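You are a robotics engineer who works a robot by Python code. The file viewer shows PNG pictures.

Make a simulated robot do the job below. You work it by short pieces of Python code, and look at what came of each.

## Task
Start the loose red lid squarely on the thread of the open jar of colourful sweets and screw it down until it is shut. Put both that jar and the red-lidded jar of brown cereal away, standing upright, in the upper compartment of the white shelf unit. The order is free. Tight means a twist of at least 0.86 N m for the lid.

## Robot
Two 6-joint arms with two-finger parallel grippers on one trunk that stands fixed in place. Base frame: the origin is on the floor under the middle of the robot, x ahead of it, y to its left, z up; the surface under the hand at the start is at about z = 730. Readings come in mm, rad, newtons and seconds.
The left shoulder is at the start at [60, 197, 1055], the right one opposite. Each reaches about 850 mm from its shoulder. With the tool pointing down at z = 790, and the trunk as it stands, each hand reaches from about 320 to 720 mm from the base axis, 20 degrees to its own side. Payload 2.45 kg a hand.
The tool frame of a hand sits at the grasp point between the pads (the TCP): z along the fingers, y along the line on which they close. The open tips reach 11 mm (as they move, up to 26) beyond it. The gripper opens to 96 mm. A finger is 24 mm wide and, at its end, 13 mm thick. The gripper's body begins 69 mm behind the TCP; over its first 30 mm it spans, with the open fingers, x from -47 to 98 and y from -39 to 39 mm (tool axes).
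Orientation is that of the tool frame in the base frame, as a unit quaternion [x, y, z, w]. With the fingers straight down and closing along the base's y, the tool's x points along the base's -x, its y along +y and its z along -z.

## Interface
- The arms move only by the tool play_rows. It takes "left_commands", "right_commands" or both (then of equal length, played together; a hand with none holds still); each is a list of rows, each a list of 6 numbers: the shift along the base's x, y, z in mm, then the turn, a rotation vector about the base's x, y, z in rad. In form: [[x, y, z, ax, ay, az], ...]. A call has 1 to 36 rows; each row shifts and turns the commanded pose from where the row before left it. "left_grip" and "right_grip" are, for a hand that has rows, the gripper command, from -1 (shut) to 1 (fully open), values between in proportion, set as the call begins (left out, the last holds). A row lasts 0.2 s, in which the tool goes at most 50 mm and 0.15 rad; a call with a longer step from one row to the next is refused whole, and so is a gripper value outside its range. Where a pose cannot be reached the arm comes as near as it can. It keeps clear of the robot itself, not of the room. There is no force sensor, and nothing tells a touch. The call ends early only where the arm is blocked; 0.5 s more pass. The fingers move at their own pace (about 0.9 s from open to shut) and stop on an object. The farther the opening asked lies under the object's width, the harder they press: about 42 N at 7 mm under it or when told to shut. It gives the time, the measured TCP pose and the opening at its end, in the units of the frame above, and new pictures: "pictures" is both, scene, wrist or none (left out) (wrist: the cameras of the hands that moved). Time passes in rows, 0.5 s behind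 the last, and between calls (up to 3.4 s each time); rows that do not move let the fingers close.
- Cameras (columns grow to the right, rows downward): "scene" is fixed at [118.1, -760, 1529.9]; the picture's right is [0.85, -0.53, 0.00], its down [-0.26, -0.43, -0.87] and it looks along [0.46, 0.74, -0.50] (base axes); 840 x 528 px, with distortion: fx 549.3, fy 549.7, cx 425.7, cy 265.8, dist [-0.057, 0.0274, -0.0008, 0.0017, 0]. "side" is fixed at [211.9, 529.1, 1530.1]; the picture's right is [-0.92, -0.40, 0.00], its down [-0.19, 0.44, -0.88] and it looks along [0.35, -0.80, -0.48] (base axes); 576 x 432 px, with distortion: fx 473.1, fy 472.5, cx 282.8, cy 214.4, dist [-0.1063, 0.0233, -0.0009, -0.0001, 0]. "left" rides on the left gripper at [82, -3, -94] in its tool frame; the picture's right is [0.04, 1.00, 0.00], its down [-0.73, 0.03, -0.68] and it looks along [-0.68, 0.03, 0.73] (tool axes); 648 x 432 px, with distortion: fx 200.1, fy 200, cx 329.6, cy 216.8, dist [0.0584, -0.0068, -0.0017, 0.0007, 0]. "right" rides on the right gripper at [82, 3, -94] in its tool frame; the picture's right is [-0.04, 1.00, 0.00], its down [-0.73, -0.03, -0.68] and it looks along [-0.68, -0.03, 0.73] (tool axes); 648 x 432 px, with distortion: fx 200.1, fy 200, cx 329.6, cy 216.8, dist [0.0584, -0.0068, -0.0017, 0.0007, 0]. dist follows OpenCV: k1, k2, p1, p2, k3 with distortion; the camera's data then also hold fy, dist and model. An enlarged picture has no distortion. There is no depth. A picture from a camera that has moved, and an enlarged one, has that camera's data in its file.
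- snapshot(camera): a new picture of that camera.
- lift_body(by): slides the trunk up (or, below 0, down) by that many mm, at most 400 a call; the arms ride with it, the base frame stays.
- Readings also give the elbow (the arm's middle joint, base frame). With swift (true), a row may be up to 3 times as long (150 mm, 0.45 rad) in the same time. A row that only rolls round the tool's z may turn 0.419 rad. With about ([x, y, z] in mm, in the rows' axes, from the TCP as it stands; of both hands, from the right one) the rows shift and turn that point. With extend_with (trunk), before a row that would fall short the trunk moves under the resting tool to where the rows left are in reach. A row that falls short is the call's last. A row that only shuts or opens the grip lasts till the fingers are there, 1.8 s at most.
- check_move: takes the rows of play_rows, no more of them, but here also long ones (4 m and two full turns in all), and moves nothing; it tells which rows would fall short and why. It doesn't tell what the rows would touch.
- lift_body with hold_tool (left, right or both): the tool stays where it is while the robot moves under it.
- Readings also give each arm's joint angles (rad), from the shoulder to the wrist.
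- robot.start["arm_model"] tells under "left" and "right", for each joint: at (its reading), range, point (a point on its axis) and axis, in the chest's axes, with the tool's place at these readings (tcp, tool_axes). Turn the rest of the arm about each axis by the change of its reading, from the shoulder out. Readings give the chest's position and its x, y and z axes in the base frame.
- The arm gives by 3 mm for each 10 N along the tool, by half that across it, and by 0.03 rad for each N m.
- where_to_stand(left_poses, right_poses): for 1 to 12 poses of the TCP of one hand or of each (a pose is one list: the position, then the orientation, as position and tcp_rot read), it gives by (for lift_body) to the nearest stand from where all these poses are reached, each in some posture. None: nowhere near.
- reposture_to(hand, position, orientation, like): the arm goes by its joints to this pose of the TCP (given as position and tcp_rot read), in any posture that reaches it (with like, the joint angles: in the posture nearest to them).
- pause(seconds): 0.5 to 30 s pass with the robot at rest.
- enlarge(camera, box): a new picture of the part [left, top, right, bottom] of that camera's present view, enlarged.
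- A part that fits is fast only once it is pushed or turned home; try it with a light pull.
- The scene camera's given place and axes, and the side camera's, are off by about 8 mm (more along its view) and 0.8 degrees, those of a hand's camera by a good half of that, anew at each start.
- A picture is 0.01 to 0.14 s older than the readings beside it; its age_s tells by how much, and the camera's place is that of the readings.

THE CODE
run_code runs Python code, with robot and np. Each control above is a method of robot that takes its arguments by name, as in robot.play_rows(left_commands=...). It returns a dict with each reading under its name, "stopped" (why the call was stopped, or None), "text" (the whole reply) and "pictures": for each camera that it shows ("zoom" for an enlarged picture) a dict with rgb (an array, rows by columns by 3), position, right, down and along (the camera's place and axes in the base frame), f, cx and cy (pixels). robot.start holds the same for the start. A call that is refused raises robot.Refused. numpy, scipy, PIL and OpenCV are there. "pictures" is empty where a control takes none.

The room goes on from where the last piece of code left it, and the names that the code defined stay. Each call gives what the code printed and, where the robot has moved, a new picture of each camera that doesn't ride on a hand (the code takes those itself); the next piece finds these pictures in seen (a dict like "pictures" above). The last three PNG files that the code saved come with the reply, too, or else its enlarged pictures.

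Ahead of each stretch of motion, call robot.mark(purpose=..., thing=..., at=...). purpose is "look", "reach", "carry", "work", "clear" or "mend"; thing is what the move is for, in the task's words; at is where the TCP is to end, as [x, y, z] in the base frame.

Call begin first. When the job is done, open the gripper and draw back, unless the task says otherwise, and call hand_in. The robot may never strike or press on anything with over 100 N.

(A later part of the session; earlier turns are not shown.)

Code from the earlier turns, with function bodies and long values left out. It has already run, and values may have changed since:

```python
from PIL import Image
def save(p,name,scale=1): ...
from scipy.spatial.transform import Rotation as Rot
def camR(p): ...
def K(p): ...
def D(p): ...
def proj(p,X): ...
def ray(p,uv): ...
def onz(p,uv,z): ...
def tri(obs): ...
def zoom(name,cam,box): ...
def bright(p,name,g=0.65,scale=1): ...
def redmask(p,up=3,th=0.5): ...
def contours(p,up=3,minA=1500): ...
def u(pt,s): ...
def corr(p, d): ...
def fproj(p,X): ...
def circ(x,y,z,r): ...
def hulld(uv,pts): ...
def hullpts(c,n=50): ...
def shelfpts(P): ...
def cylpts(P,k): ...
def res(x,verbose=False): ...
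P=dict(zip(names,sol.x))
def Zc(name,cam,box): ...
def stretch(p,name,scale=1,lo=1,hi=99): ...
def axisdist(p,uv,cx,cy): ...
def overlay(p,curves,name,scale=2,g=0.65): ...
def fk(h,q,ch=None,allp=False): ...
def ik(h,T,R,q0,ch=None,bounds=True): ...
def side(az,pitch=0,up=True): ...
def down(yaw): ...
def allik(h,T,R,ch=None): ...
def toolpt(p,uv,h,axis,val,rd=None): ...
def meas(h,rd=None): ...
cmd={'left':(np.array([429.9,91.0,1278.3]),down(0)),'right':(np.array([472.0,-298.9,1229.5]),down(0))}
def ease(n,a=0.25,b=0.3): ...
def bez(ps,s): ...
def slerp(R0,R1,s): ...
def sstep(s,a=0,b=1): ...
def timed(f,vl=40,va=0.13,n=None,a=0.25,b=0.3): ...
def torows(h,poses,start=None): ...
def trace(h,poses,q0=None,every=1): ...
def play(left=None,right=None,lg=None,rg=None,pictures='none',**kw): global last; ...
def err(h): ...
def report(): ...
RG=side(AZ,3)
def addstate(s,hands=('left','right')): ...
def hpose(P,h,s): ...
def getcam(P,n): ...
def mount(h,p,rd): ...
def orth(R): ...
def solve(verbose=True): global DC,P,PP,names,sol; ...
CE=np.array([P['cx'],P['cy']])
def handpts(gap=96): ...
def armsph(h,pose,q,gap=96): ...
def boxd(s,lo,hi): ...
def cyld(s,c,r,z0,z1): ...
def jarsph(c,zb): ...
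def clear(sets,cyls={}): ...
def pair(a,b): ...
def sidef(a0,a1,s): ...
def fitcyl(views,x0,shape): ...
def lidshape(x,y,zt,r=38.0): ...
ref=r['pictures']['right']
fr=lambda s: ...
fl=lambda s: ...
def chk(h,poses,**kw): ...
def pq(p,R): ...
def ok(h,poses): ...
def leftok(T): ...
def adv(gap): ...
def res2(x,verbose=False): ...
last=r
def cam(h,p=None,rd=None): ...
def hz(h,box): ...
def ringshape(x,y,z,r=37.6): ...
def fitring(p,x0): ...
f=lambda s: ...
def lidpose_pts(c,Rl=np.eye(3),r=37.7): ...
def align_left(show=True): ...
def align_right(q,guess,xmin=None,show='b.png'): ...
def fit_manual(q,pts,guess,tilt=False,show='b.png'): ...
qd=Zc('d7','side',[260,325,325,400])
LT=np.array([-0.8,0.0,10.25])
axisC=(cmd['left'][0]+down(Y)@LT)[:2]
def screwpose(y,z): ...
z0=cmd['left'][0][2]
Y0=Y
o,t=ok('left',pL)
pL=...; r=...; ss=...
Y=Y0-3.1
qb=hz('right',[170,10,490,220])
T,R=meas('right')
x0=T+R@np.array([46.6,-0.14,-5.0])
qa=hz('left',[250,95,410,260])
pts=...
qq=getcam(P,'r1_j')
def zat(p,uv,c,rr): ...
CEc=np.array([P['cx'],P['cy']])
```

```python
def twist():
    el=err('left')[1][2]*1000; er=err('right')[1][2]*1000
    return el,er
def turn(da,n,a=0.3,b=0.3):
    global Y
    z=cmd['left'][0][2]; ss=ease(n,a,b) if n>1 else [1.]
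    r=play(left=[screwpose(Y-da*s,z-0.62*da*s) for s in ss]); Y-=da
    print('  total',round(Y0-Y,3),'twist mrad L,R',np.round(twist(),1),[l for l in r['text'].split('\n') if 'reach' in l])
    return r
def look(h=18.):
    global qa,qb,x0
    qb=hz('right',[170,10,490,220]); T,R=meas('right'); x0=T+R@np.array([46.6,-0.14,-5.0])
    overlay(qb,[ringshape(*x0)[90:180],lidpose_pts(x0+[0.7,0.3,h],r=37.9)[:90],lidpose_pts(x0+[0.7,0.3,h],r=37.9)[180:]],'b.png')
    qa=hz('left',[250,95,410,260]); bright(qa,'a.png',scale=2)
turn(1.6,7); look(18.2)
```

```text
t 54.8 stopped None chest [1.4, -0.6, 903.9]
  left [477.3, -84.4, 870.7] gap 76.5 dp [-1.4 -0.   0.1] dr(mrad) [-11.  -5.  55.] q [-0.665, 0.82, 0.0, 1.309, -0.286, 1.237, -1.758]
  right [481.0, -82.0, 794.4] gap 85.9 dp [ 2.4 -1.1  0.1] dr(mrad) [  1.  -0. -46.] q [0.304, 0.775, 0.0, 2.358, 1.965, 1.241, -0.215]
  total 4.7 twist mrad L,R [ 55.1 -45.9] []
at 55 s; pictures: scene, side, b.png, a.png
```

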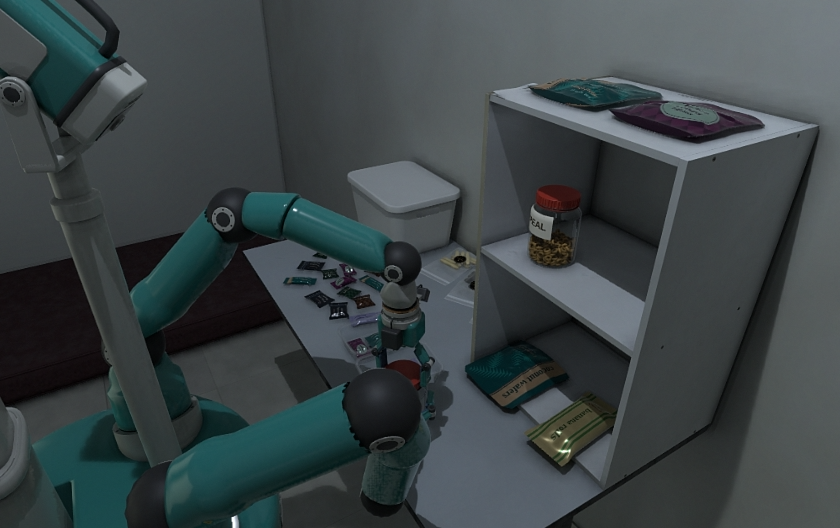

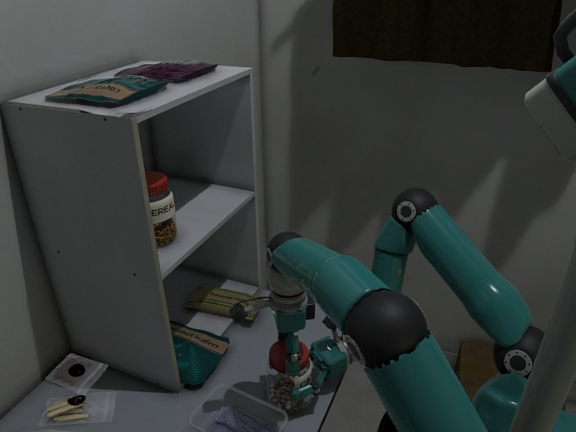

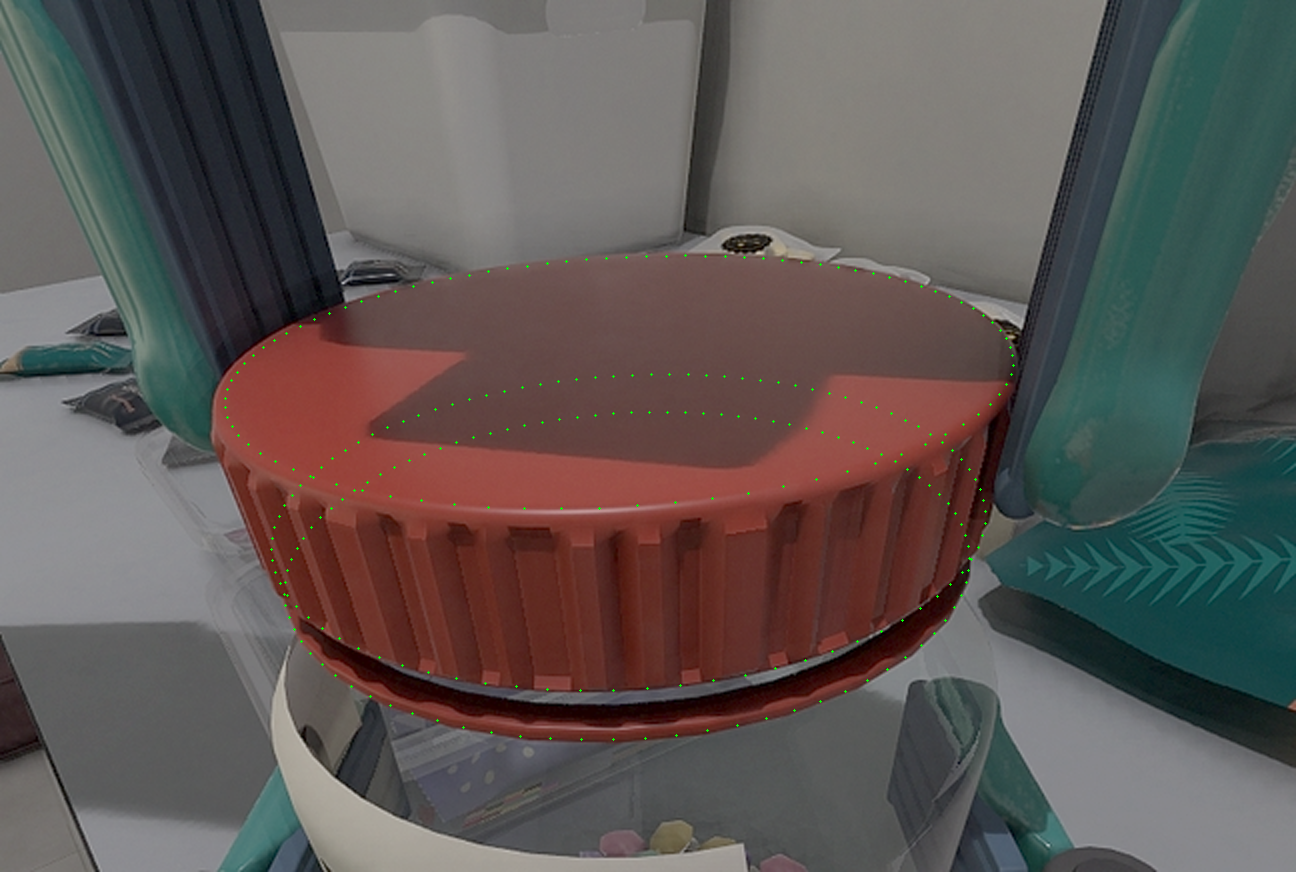

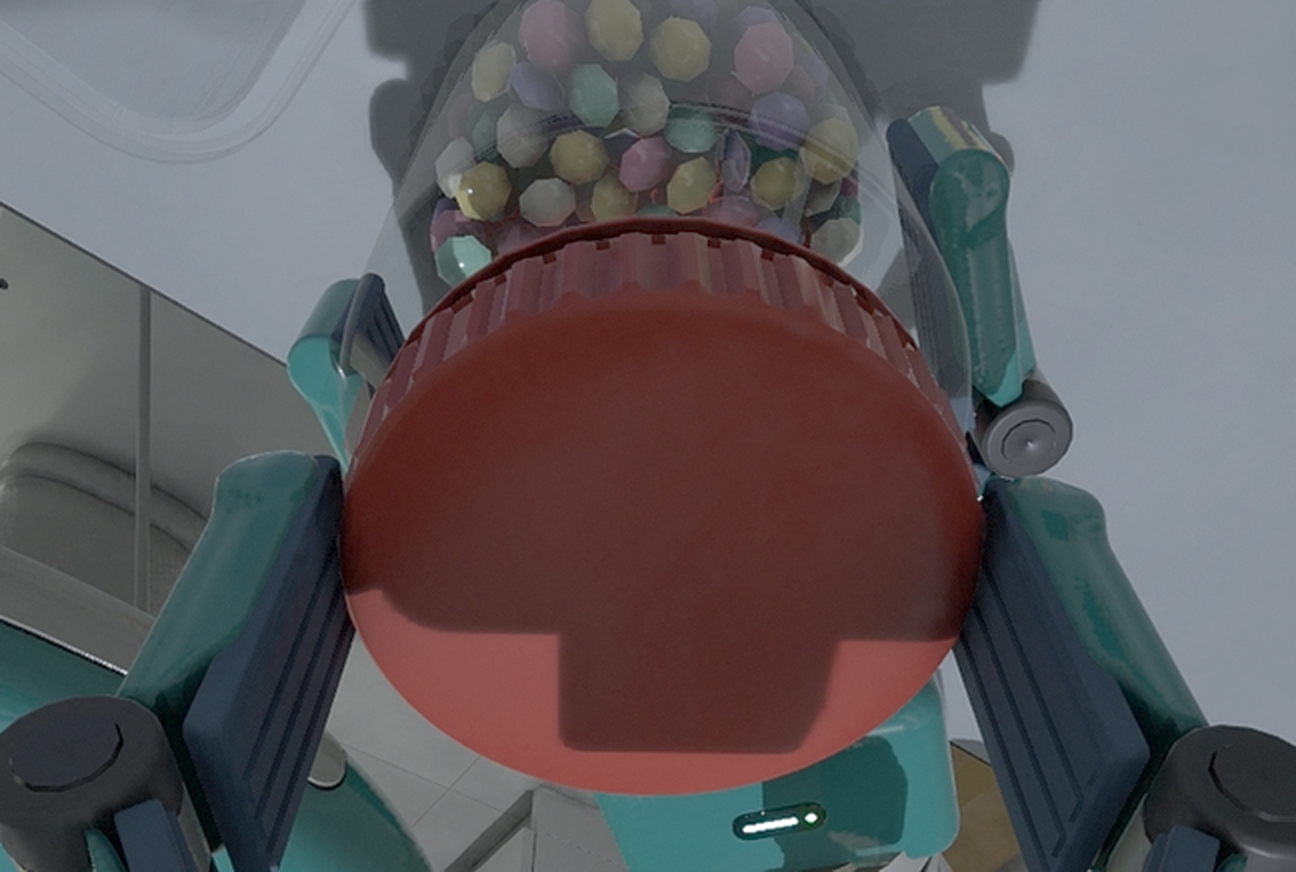

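```python
print('gap lid-ring',zat(qb,u((620,690),2),x0[:2],37.9)-zat(qb,u((620,742),2),x0[:2],37.3),'torque',(55.1-7)/30,(45.9-3)/30)
p0,Rl=cmd['left']; restL=np.array([430.,130.,990.])
pL=timed(lambda s:(bez([p0,p0+[0,0,75],p0+[-10,60,115],restL],s),Rl),vl=44,a=0.4,b=0.3)
ql=trace('left',pL,every=0); Al=[armsph('left',p,q) for p,q in zip(pL,ql)]; Rr=armsph('right',meas('right'),last['right_joint angles'],86)
print(len(pL),clear(Al,{'lid':(axisC,38,840,861)}),[int(pair(a,Rr)) for a in Al],[round(cyld(a,axisC,38,840,861)) for a in Al])
o,t=ok('left',pL); print(t); assert o
robot.mark(purpose='clear',thing='loose red lid',at=[float(v) for v in restL])
r=play(left=[cmd['left']],lg=1); assert last['left_finger_gap']>94
r=play(left=pL); print([l for l in r['text'].split('\n') if 'reach' in l])
qb=hz('right',[170,10,490,220]); T,R=meas('right'); x0=T+R@np.array([46.6,-0.14,-5.0])
overlay(qb,[ringshape(*x0)[90:180],lidpose_pts(x0+[0.3,0.1,18.2],r=37.9)[:90],lidpose_pts(x0+[0.3,0.1,18.2],r=37.9)[180:]],'b.png')
qd=Zc('d7','side',[255,325,335,420]); stretch(qd,'a.png',2); refS=robot.snapshot(camera='right')['pictures']['right']
```

```text
gap lid-ring 5.662537357883025 torque 1.6033333333333333 1.43
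9 {'tray': 89, 'lid': 15} [56, 62, 75, 101, 132, 165, 188, 203, 210] [15, 34, 64, 88, 103, 120, 143, 164, 173]
every row is in reach
t 55.3 stopped None chest [1.6, -0.6, 903.8]
  left [477.0, -83.5, 868.5] gap 95.8 dp [-1.7  0.9 -2.1] dr(mrad) [ 2. -1.  7.] q [-0.667, 0.824, 0.0, 1.312, -0.291, 1.243, -1.799]
  right [481.1, -81.8, 794.6] gap 85.9 dp [ 2.5 -0.9  0.3] dr(mrad) [1. 1. 2.] q [0.314, 0.773, 0.0, 2.323, 1.892, 1.222, -0.162]
t 57.5 stopped None chest [1.5, -0.5, 903.9]
  left [427.4, 129.0, 989.7] gap 95.8 dp [-2.6 -1.  -0.3] dr(mrad) [ 2. -1.  1.] q [-0.433, 0.258, 0.0, 1.602, -0.321, 1.438, -2.098]
  right [479.3, -80.7, 794.9] gap 85.9 dp [0.7 0.2 0.6] dr(mrad) [ 1.  1. -2.] q [0.312, 0.773, 0.0, 2.327, 1.897, 1.222, -0.166]
[]
at 58 s; pictures: scene, side, b.png, a.png
```

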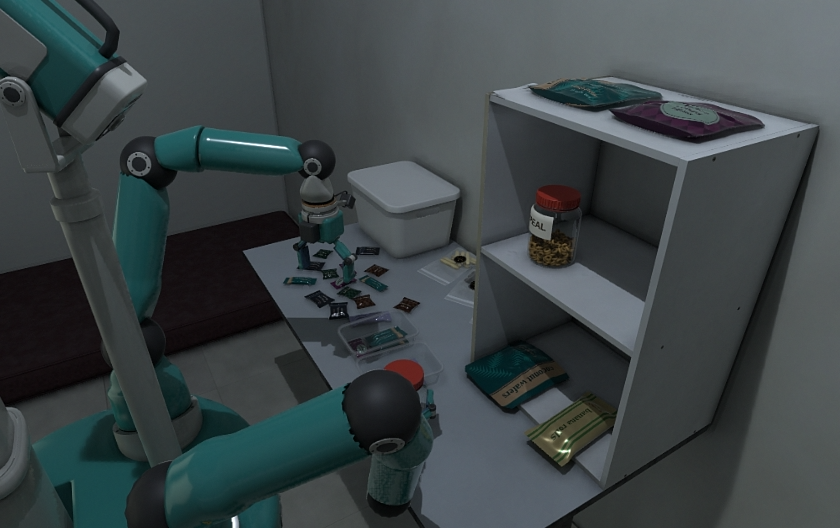

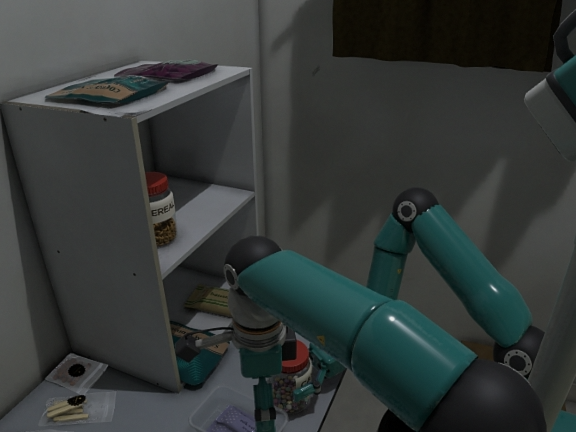

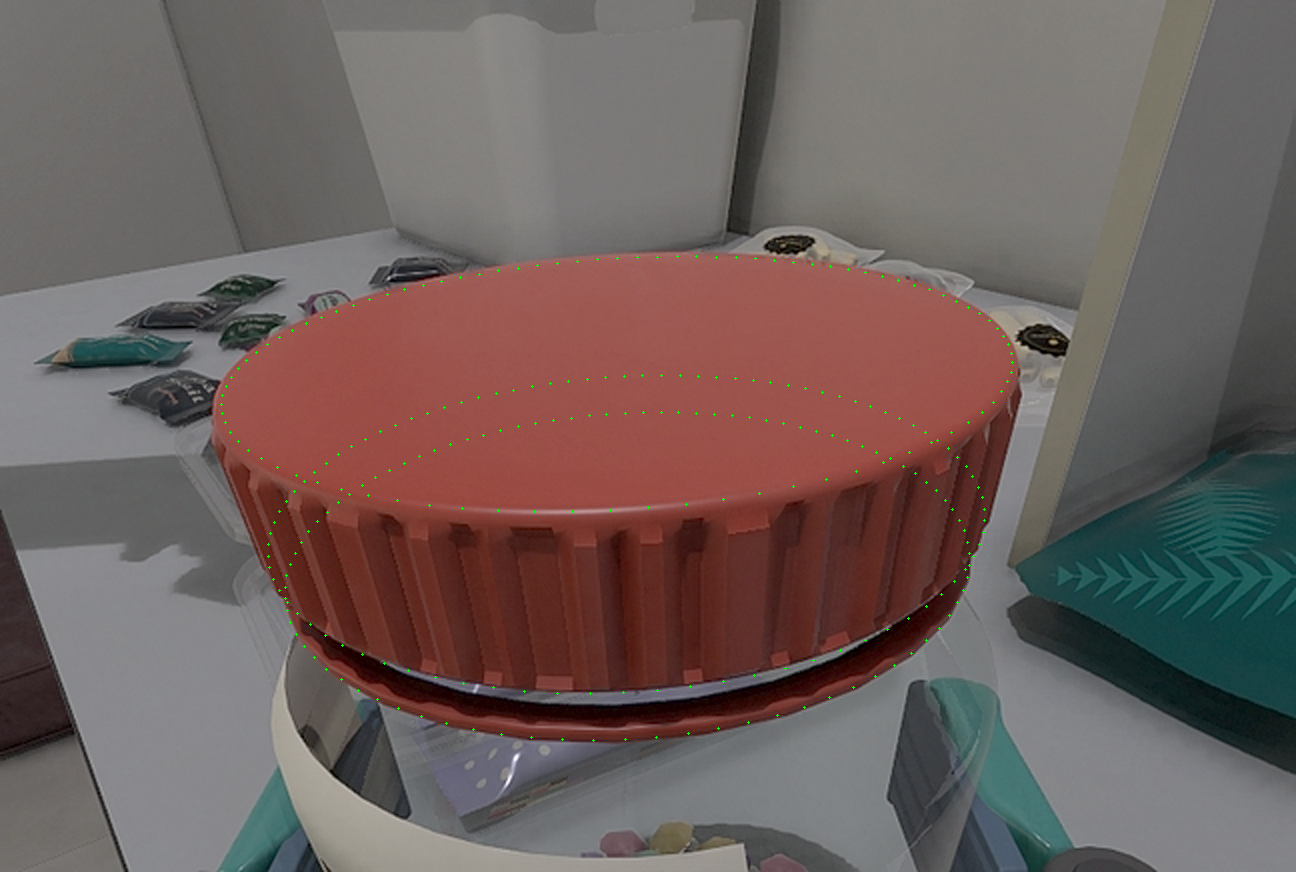

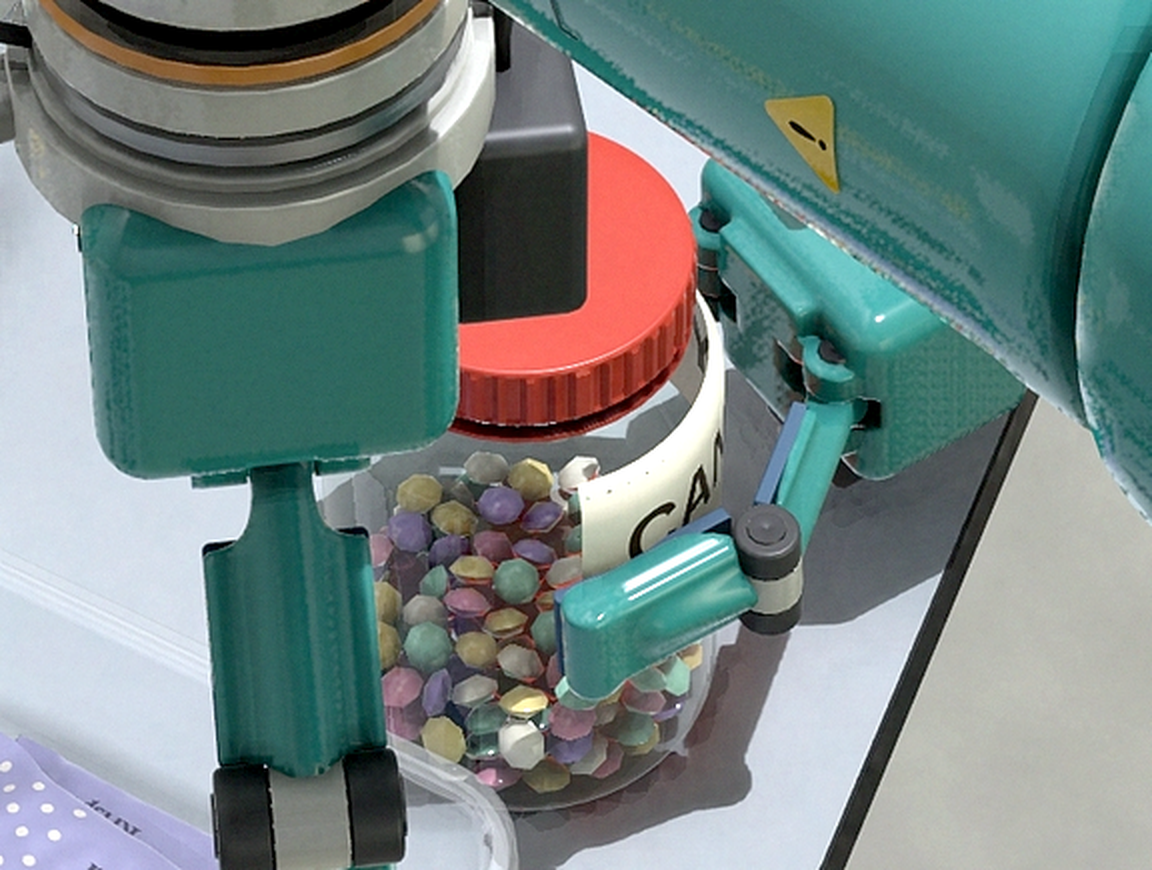

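```python
dzS=794.7-P['z0']; CS=np.array([783.,-113.5]); AZS=22
plS=np.array([785,-254,1030.+dzS]); hS=np.array([np.cos(np.radians(AZS)),np.sin(np.radians(AZS)),0])
p0=cmd['right'][0]
f=lambda s:(bez([p0,p0+[0,-10,130],[520,-230,1130],[560,-335,1135],plS-hS*55+[0,0,22],plS+[0,0,8]],s),sidef(55,AZS,sstep(s,0.05,0.8)))
pS=timed(f,vl=38,a=0.3,b=0.4); qs=trace('right',pS,every=2)
A=[armsph('right',p,q,86) for p,q in zip(pS,qs)]; Jr=[jarsph((p[0]-5*p[1][:,2])[:2],p[0][2]-dzS) for p in pS]
cy={'cereal':(CS,45,1029,1160)}
print(len(pS),'arm',clear(A,cy),'open at end',clear([armsph('right',pS[-1],qs[-1],96)],cy),'jar',clear(Jr[1:],cy)); print([(int(p[0][0]),int(p[0][2]-dzS-1030)) for p in pS])
L=armsph('left',cmd['left'],last['left_joint angles']); print('to left',min(pair(a,L) for a in A),min(pair(a,L) for a in Jr))
print(ok('right',pS)[1])
```

```text
0 [479. -81. 798.] [ 0.31  0.77  2.33  1.9   1.22 -0.17] dq 0.0 err 0.0 elb [ 307. -346. 1081.] wr [ 352. -263.  810.]
2 [480. -87. 830.] [ 0.29  0.66  2.35  1.89  1.19 -0.08] dq 0.07 err 0.0 elb [ 285. -344. 1110.] wr [ 353. -268.  841.]
4 [ 485. -105.  884.] [0.28 0.48 2.36 1.84 1.14 0.1 ] dq 0.1 err 0.0 elb [ 239. -342. 1152.] wr [ 355. -284.  895.]
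6 [ 495. -135.  945.] [0.28 0.29 2.31 1.78 1.07 0.33] dq 0.12 err 0.0 elb [ 184. -338. 1186.] wr [ 356. -307.  957.]
8 [ 511. -172. 1002.] [0.29 0.15 2.22 1.73 1.   0.56] dq 0.11 err 0.0 elb [ 142. -332. 1203.] wr [ 358. -331. 1013.]
10 [ 534. -210. 1050.] [0.29 0.08 2.09 1.69 0.91 0.75] dq 0.09 err 0.0 elb [ 120. -328. 1210.] wr [ 365. -353. 1062.]
12 [ 570. -247. 1088.] [0.28 0.08 1.93 1.67 0.79 0.88] dq 0.08 err 0.0 elb [ 122. -327. 1210.] wr [ 384. -367. 1100.]
14 [ 622. -273. 1111.] [0.24 0.17 1.74 1.69 0.64 0.96] dq 0.1 err 0.0 elb [ 151. -329. 1202.] wr [ 424. -370. 1122.]
16 [ 686. -278. 1115.] [0.18 0.33 1.5  1.67 0.53 1.02] dq 0.12 err 0.0 elb [ 202. -327. 1183.] wr [ 481. -362. 1127.]
18 [ 740. -269. 1110.] [0.15 0.5  1.26 1.55 0.49 1.17] dq 0.12 err 0.0 elb [ 251. -319. 1155.] wr [ 535. -352. 1122.]
20 [ 774. -258. 1105.] [0.12 0.62 1.09 1.45 0.46 1.29] dq 0.08 err 0.0 elb [ 283. -310. 1132.] wr [ 569. -341. 1116.]
22 [ 785. -254. 1102.] [0.11 0.67 1.02 1.4  0.46 1.34] dq 0.02 err 0.0 elb [ 294. -305. 1123.] wr [ 580. -337. 1113.]
23 arm {'table': 24, 'wallR': 37, 'board': 29, 'top': 89, 'tray': 20, 'cereal': 40} open at end {'wallR': 52, 'board': 29, 'cereal': 37} jar {'table': 16, 'wallR': 62, 'board': 9, 'tray': 20, 'cereal': 53}
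[(478, -295), (478, -283), (479, -263), (481, -238), (484, -209), (489, -179), (494, -148), (502, -119), (510, -91), (521, -66), (534, -43), (550, -22), (569, -5), (593, 8), (622, 17), (654, 21), (686, 21), (715, 19), (740, 16), (759, 13), (773, 10), (782, 8), (785, 8)]
to left 160.84650016810753 144.7842915661676
every row is in reach
at 58 s; pictures: scene, side
```

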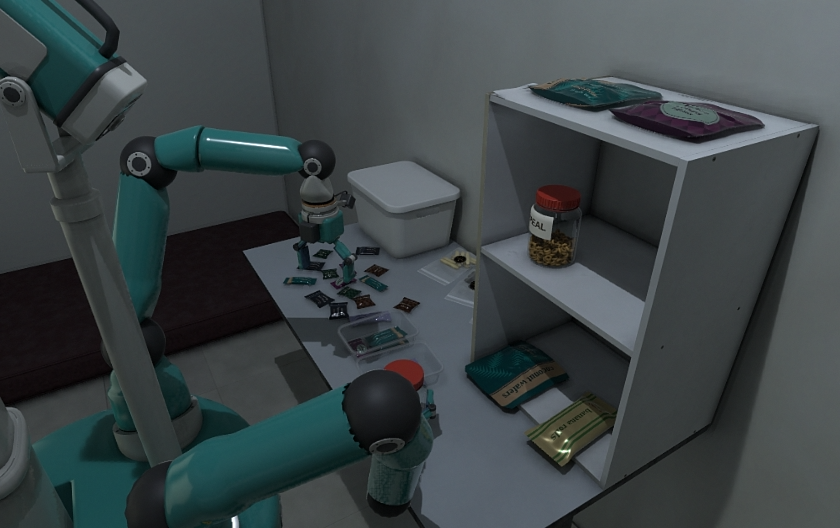

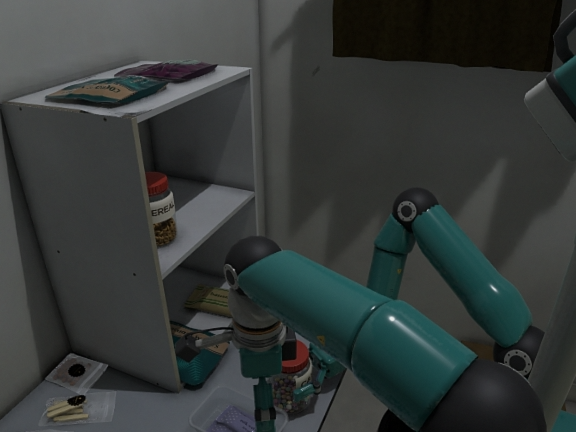

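```python
robot.mark(purpose='carry',thing='jar of colourful sweets',at=[float(v) for v in plS])
r=play(right=pS,pictures='wrist'); print([l for l in r['text'].split('\n') if 'reach' in l])
a=np.hstack([refS['rgb'][40:320,180:480],r['pictures']['right']['rgb'][40:320,180:480]])
Image.fromarray(a).resize((a.shape[1]*2,a.shape[0]*2),Image.LANCZOS).save('a.png')
T,R=meas('right'); c=T-5*R[:,2]
qa=Zc('s2','scene',[510,180,680,330]); overlay(qa,[circ(*c[:2],T[2]-dzS+129.4,37.8),circ(*c[:2],T[2]-dzS+5,44.5),np.linspace(shelfpts(P)['FRM'],shelfpts(P)['FLM'],80)],'b.png',scale=1.5)
```

```text
t 62.7 stopped None chest [1.7, -0.7, 903.9]
  left [427.0, 129.5, 990.9] gap 95.8 dp [-3.  -0.5  0.9] dr(mrad) [ 2. -1.  1.] q [-0.435, 0.26, 0.0, 1.6, -0.323, 1.44, -2.096]
  right [785.9, -256.0, 1101.4] gap 85.9 dp [ 0.9 -2.  -0.4] dr(mrad) [ 6.  1. -1.] q [0.115, 0.672, 0.0, 1.005, 1.391, 0.463, 1.361]
[]
at 63 s; pictures: scene, side, a.png, b.png
```

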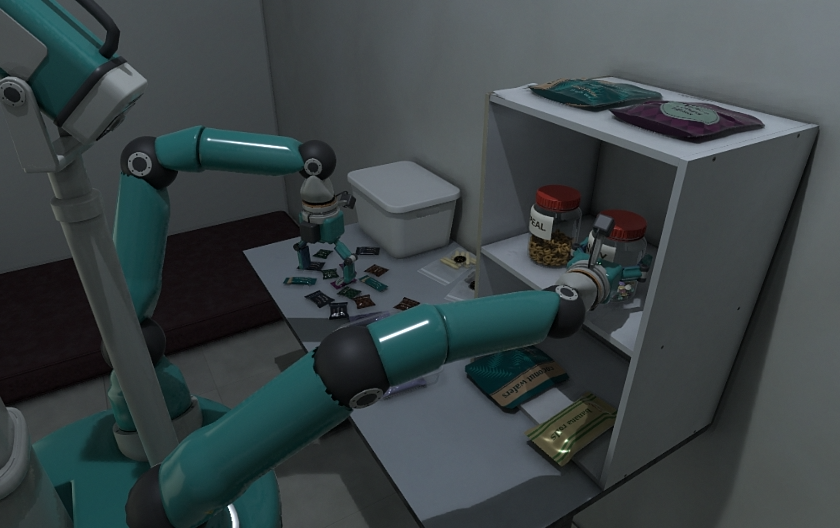

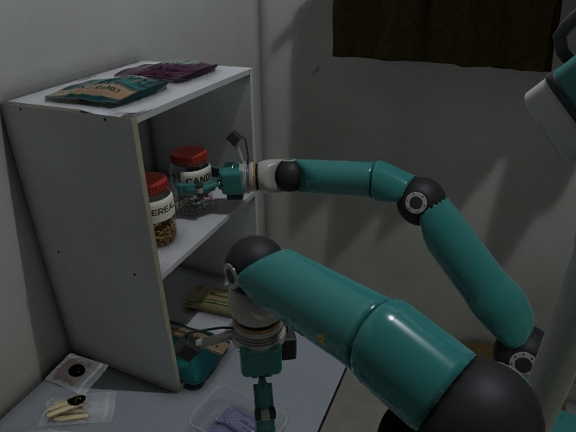

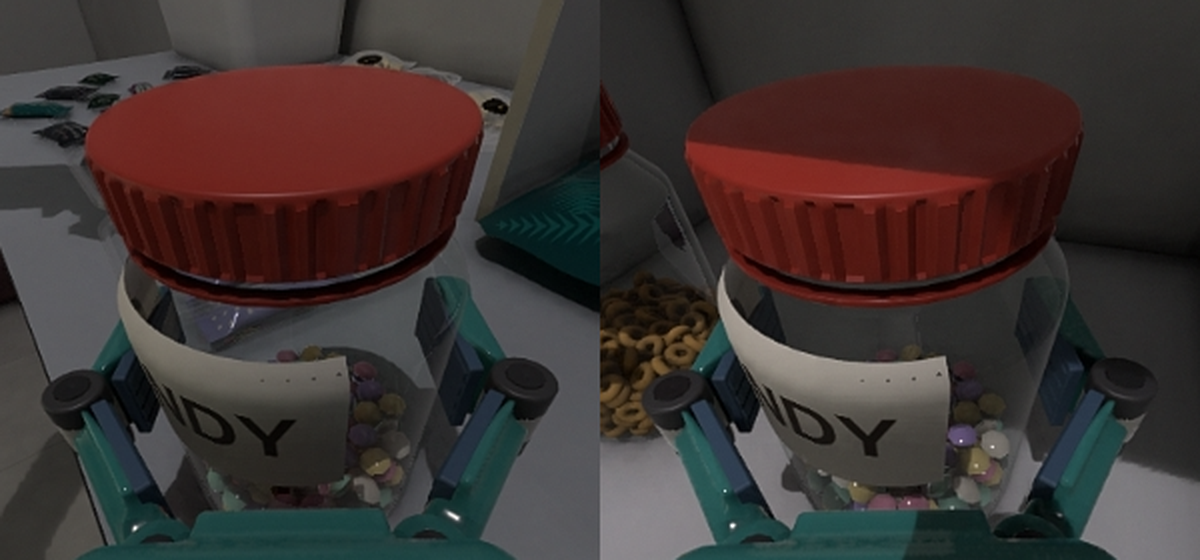

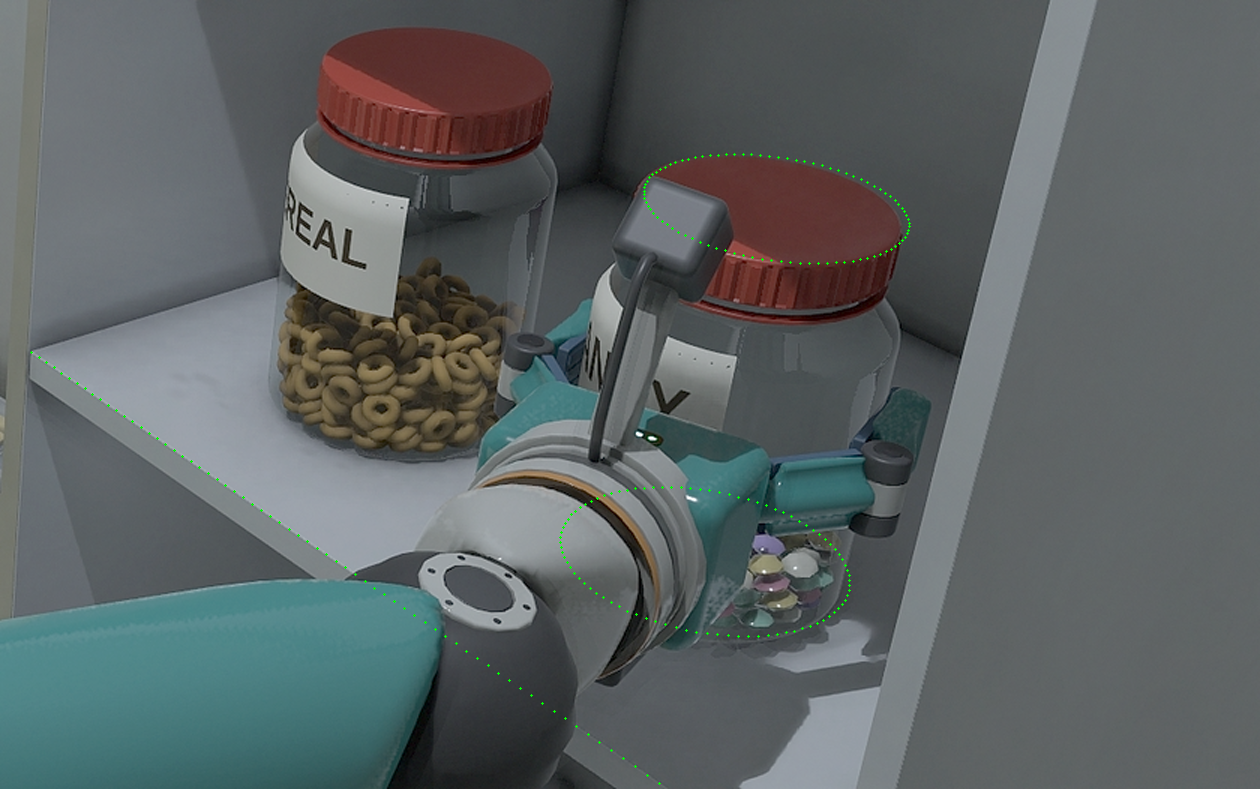

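```python
p0,RS=cmd['right']
r=play(right=timed(lambda s:(p0+np.array([0,0,-9.5])*s,RS),n=3,a=0.3,b=0.6),pictures='wrist')
a=np.hstack([refS['rgb'][40:320,180:480],r['pictures']['right']['rgb'][40:320,180:480]])
Image.fromarray(a).resize((a.shape[1]*2,a.shape[0]*2),Image.LANCZOS).save('a.png')
qb=Zc('d2','side',[140,135,250,255]); stretch(qb,'c.png',2)
qa=Zc('s2','scene',[585,255,665,320]); stretch(qa,'b.png',1.5)
```

```text
t 63.5 stopped None chest [1.3, -0.4, 904.0]
  left [426.6, 129.8, 991.0] gap 95.8 dp [-3.4 -0.2  1. ] dr(mrad) [ 2. -1.  1.] q [-0.435, 0.26, 0.0, 1.6, -0.323, 1.44, -2.096]
  right [784.8, -254.4, 1095.5] gap 85.9 dp [-0.2 -0.4  3.2] dr(mrad) [ 6. -5.  3.] q [0.119, 0.672, 0.0, 1.028, 1.44, 0.464, 1.302]
at 64 s; pictures: scene, side, a.png, c.png, b.png
```

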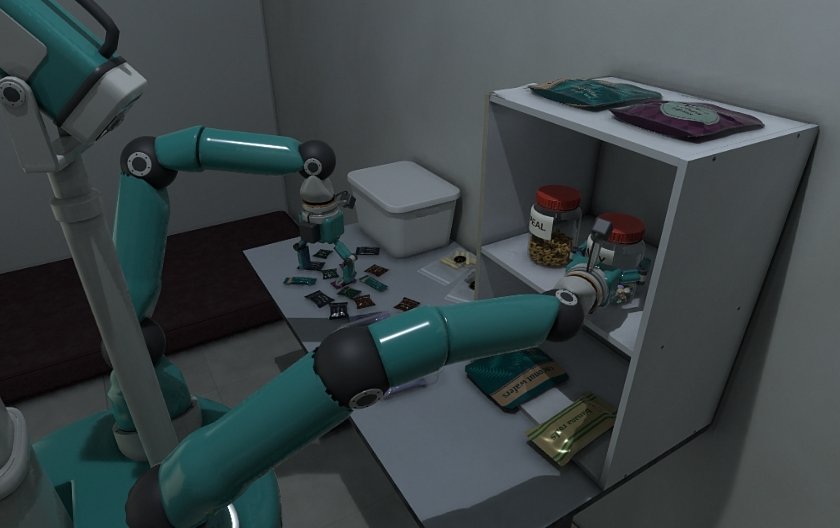

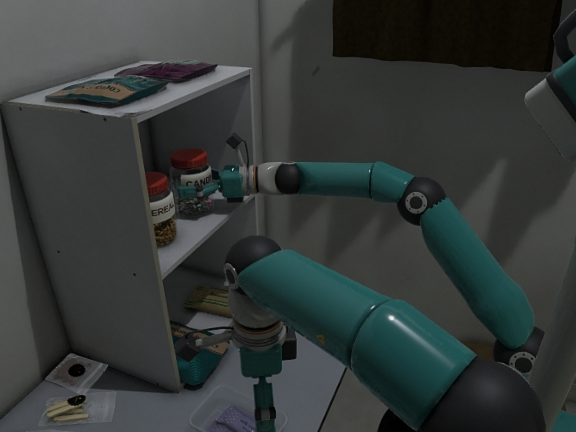

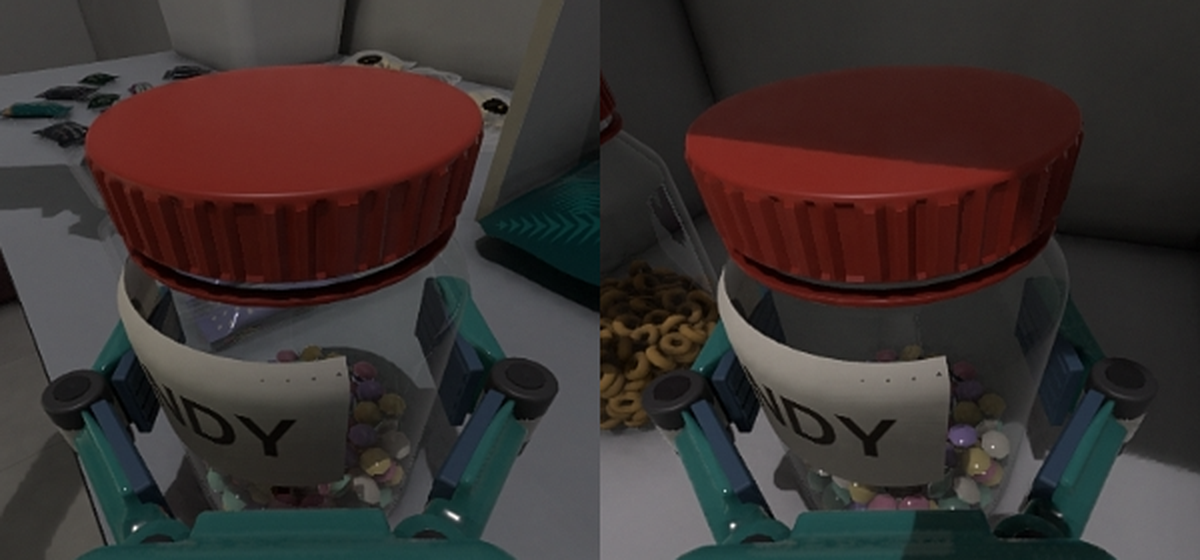

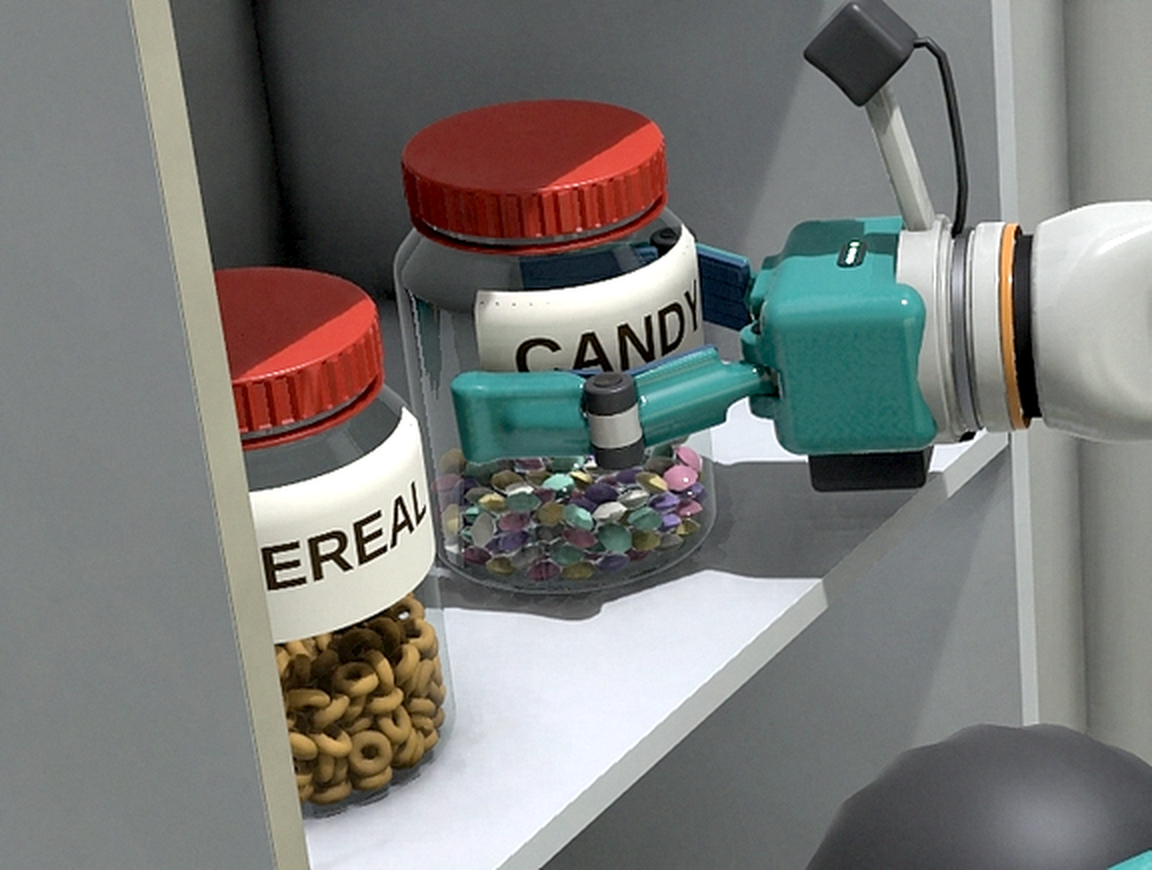

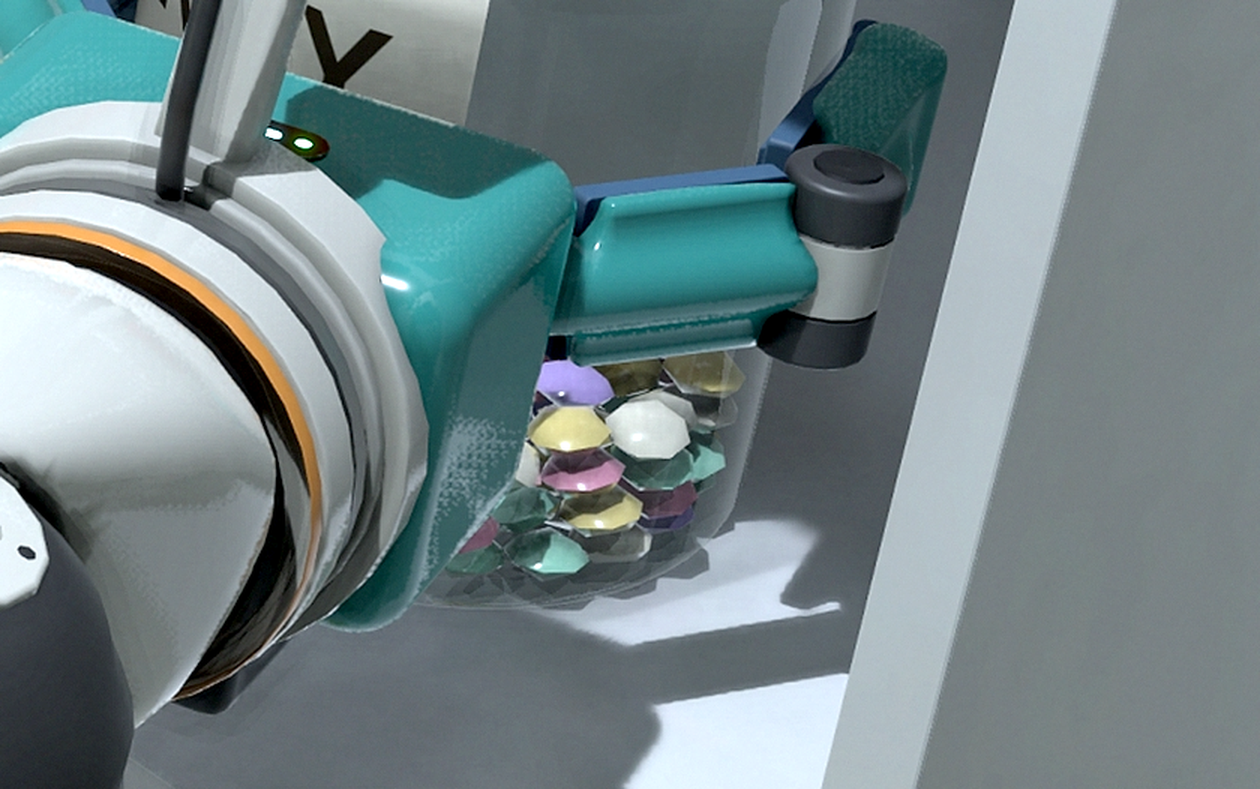

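```python
p0,RS=cmd['right']; out=p0-hS*215+[0,0,15]
pO=timed(lambda s:(p0+(out-p0)*s,RS),n=9,a=0.55,b=0.3); qs=trace('right',pO,every=0)
print(clear([armsph('right',p,q) for p,q in zip(pO,qs)],cy)); o,t=ok('right',pO); print(t); assert o
robot.mark(purpose='clear',thing='jar of colourful sweets',at=[float(v) for v in out])
r=play(right=[cmd['right']],rg=1); assert last['right_finger_gap']>94
r=play(right=pO,pictures='wrist'); print([l for l in r['text'].split('\n') if 'reach' in l])
qb=hz('right',[130,30,450,240]); bright(qb,'a.png',scale=2)
qa=Zc('s9','scene',[510,170,680,330]); bright(qa,'b.png',scale=1.5)
qc=Zc('s10','scene',[240,220,640,528]); bright(qc,'c.png',scale=1.5)
```

```text
{'wallR': 20, 'board': 20, 'cereal': 40}
every row is in reach
t 64.3 stopped None chest [1.4, -0.6, 903.8]
  left [426.7, 129.7, 991.0] gap 95.8 dp [-3.3 -0.3  1. ] dr(mrad) [ 2. -1.  1.] q [-0.435, 0.26, 0.0, 1.6, -0.323, 1.44, -2.096]
  right [785.8, -254.9, 1092.8] gap 96.0 dp [ 0.8 -0.9  0.5] dr(mrad) [ 0. -0.  2.] q [0.12, 0.674, 0.0, 1.031, 1.442, 0.464, 1.299]
t 66.5 stopped None chest [1.3, -0.6, 903.9]
  left [426.6, 129.6, 991.0] gap 95.8 dp [-3.4 -0.4  1. ] dr(mrad) [ 2. -1.  1.] q [-0.435, 0.262, 0.0, 1.6, -0.323, 1.44, -2.096]
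  right [587.4, -334.6, 1106.0] gap 96.0 dp [ 1.7 -0.1 -1.3] dr(mrad) [ 1. -3.  2.] q [0.396, 0.087, 0.0, 1.794, 1.653, 0.731, 0.972]
[]
at 66 s; pictures: scene, side, a.png, b.png, c.png
```

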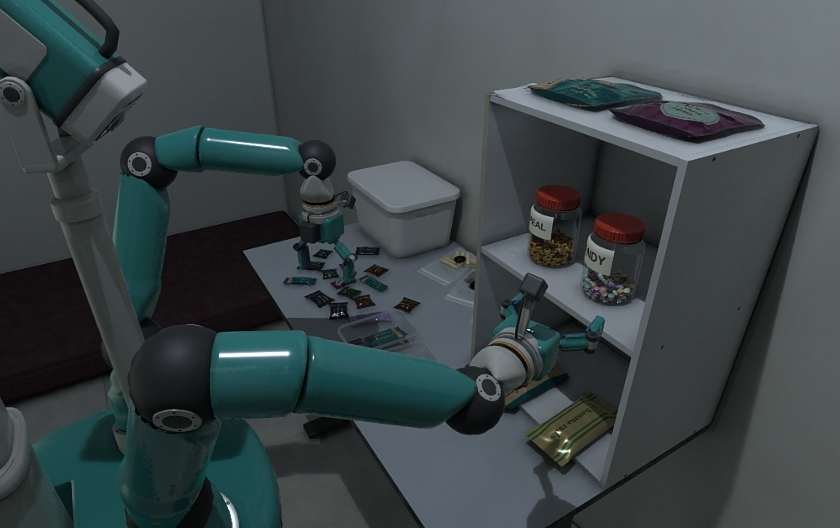

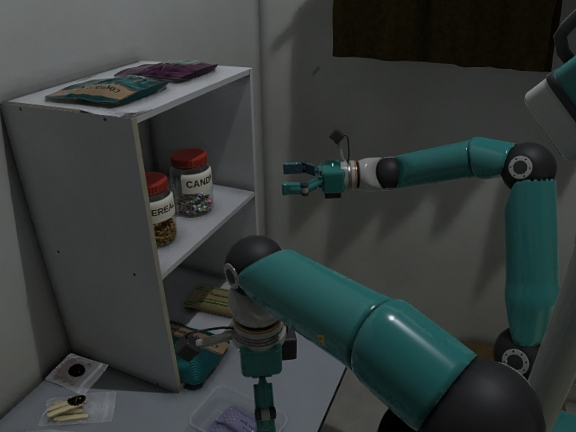

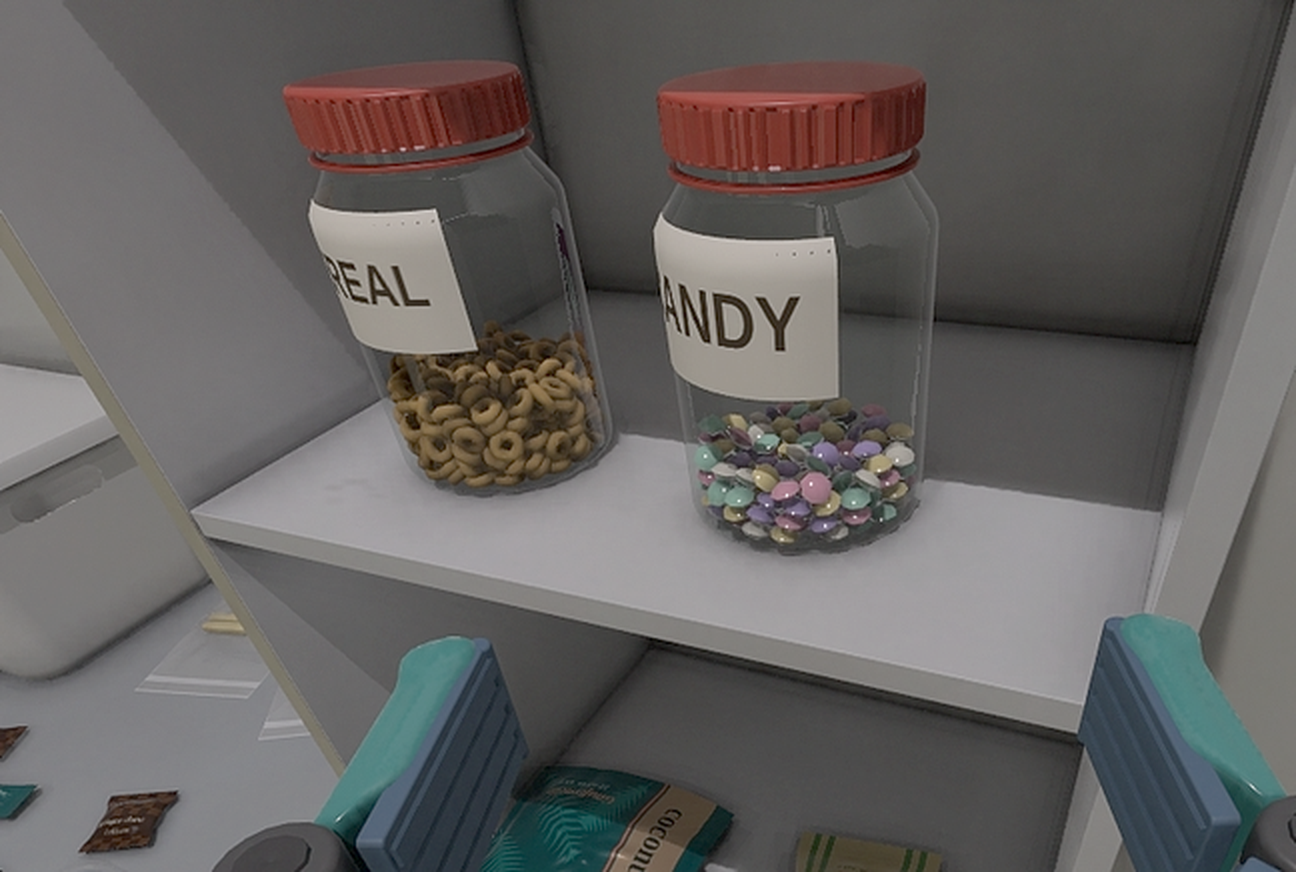

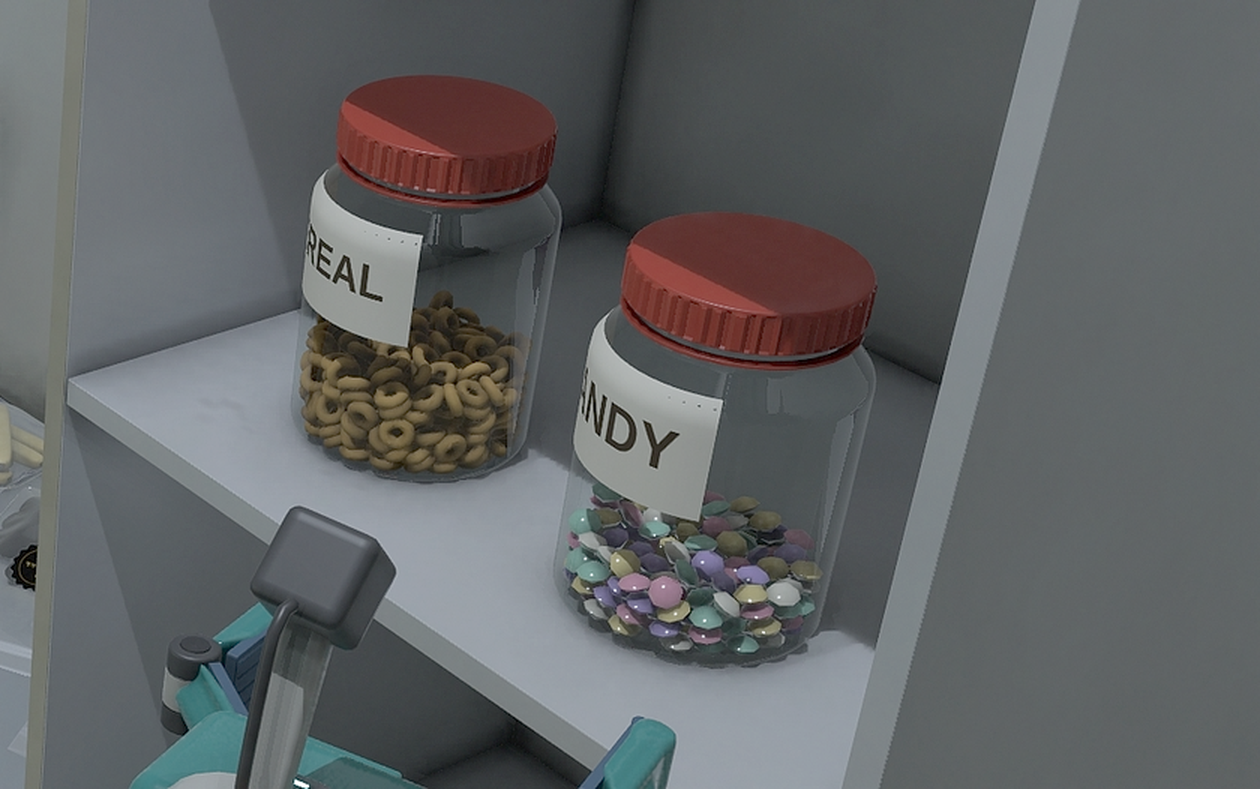

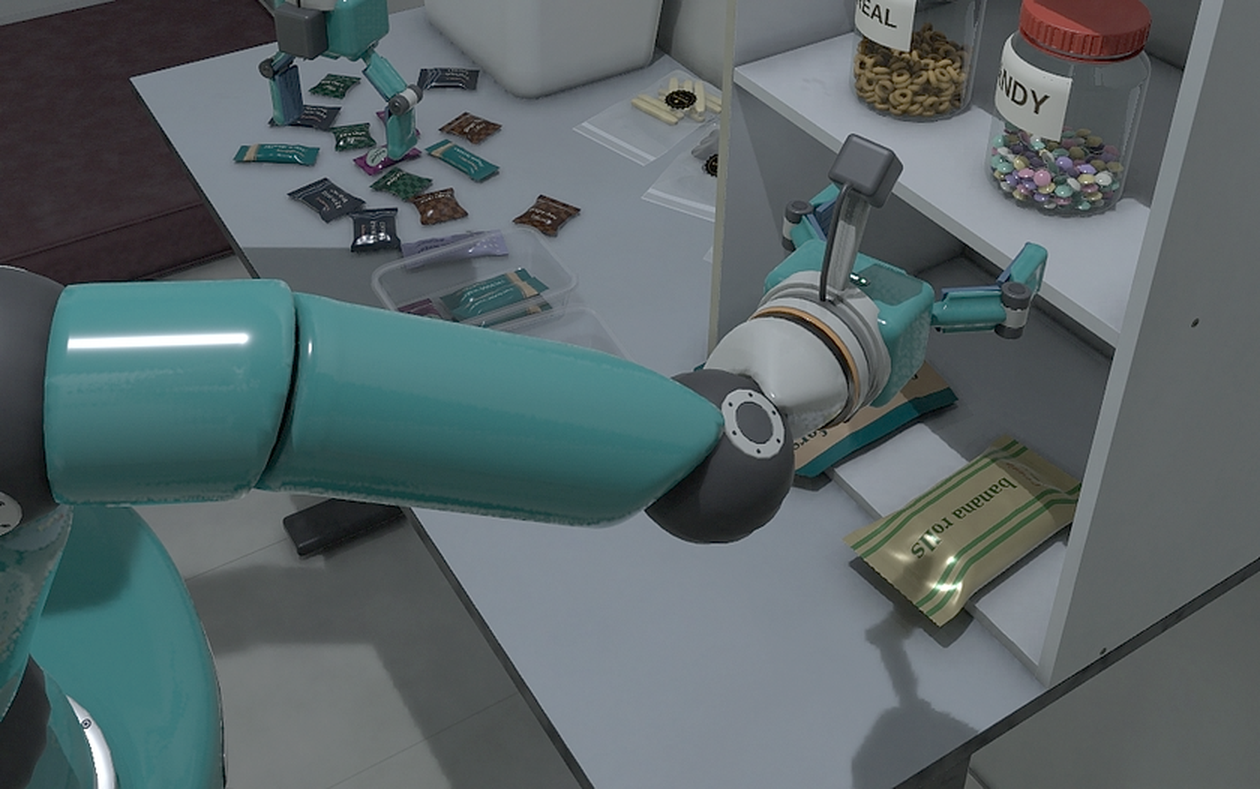

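```python
pl=cam('left')
marks=[]
for uv,z in [((416,322),779),((497,98),779)]: marks.append(onz(getcam(P,'zr'),uv,z)[0])
for k in ['P3','P4']: marks.append(shelfpts(P)[k])
overlay(pl,[np.vstack([circ(*m,2) for m in marks])],'a.png')
qa=Zc('d11','side',[160,290,380,432]); bright(qa,'b.png',scale=2)
```

```text
at 66 s; pictures: a.png, b.png
```

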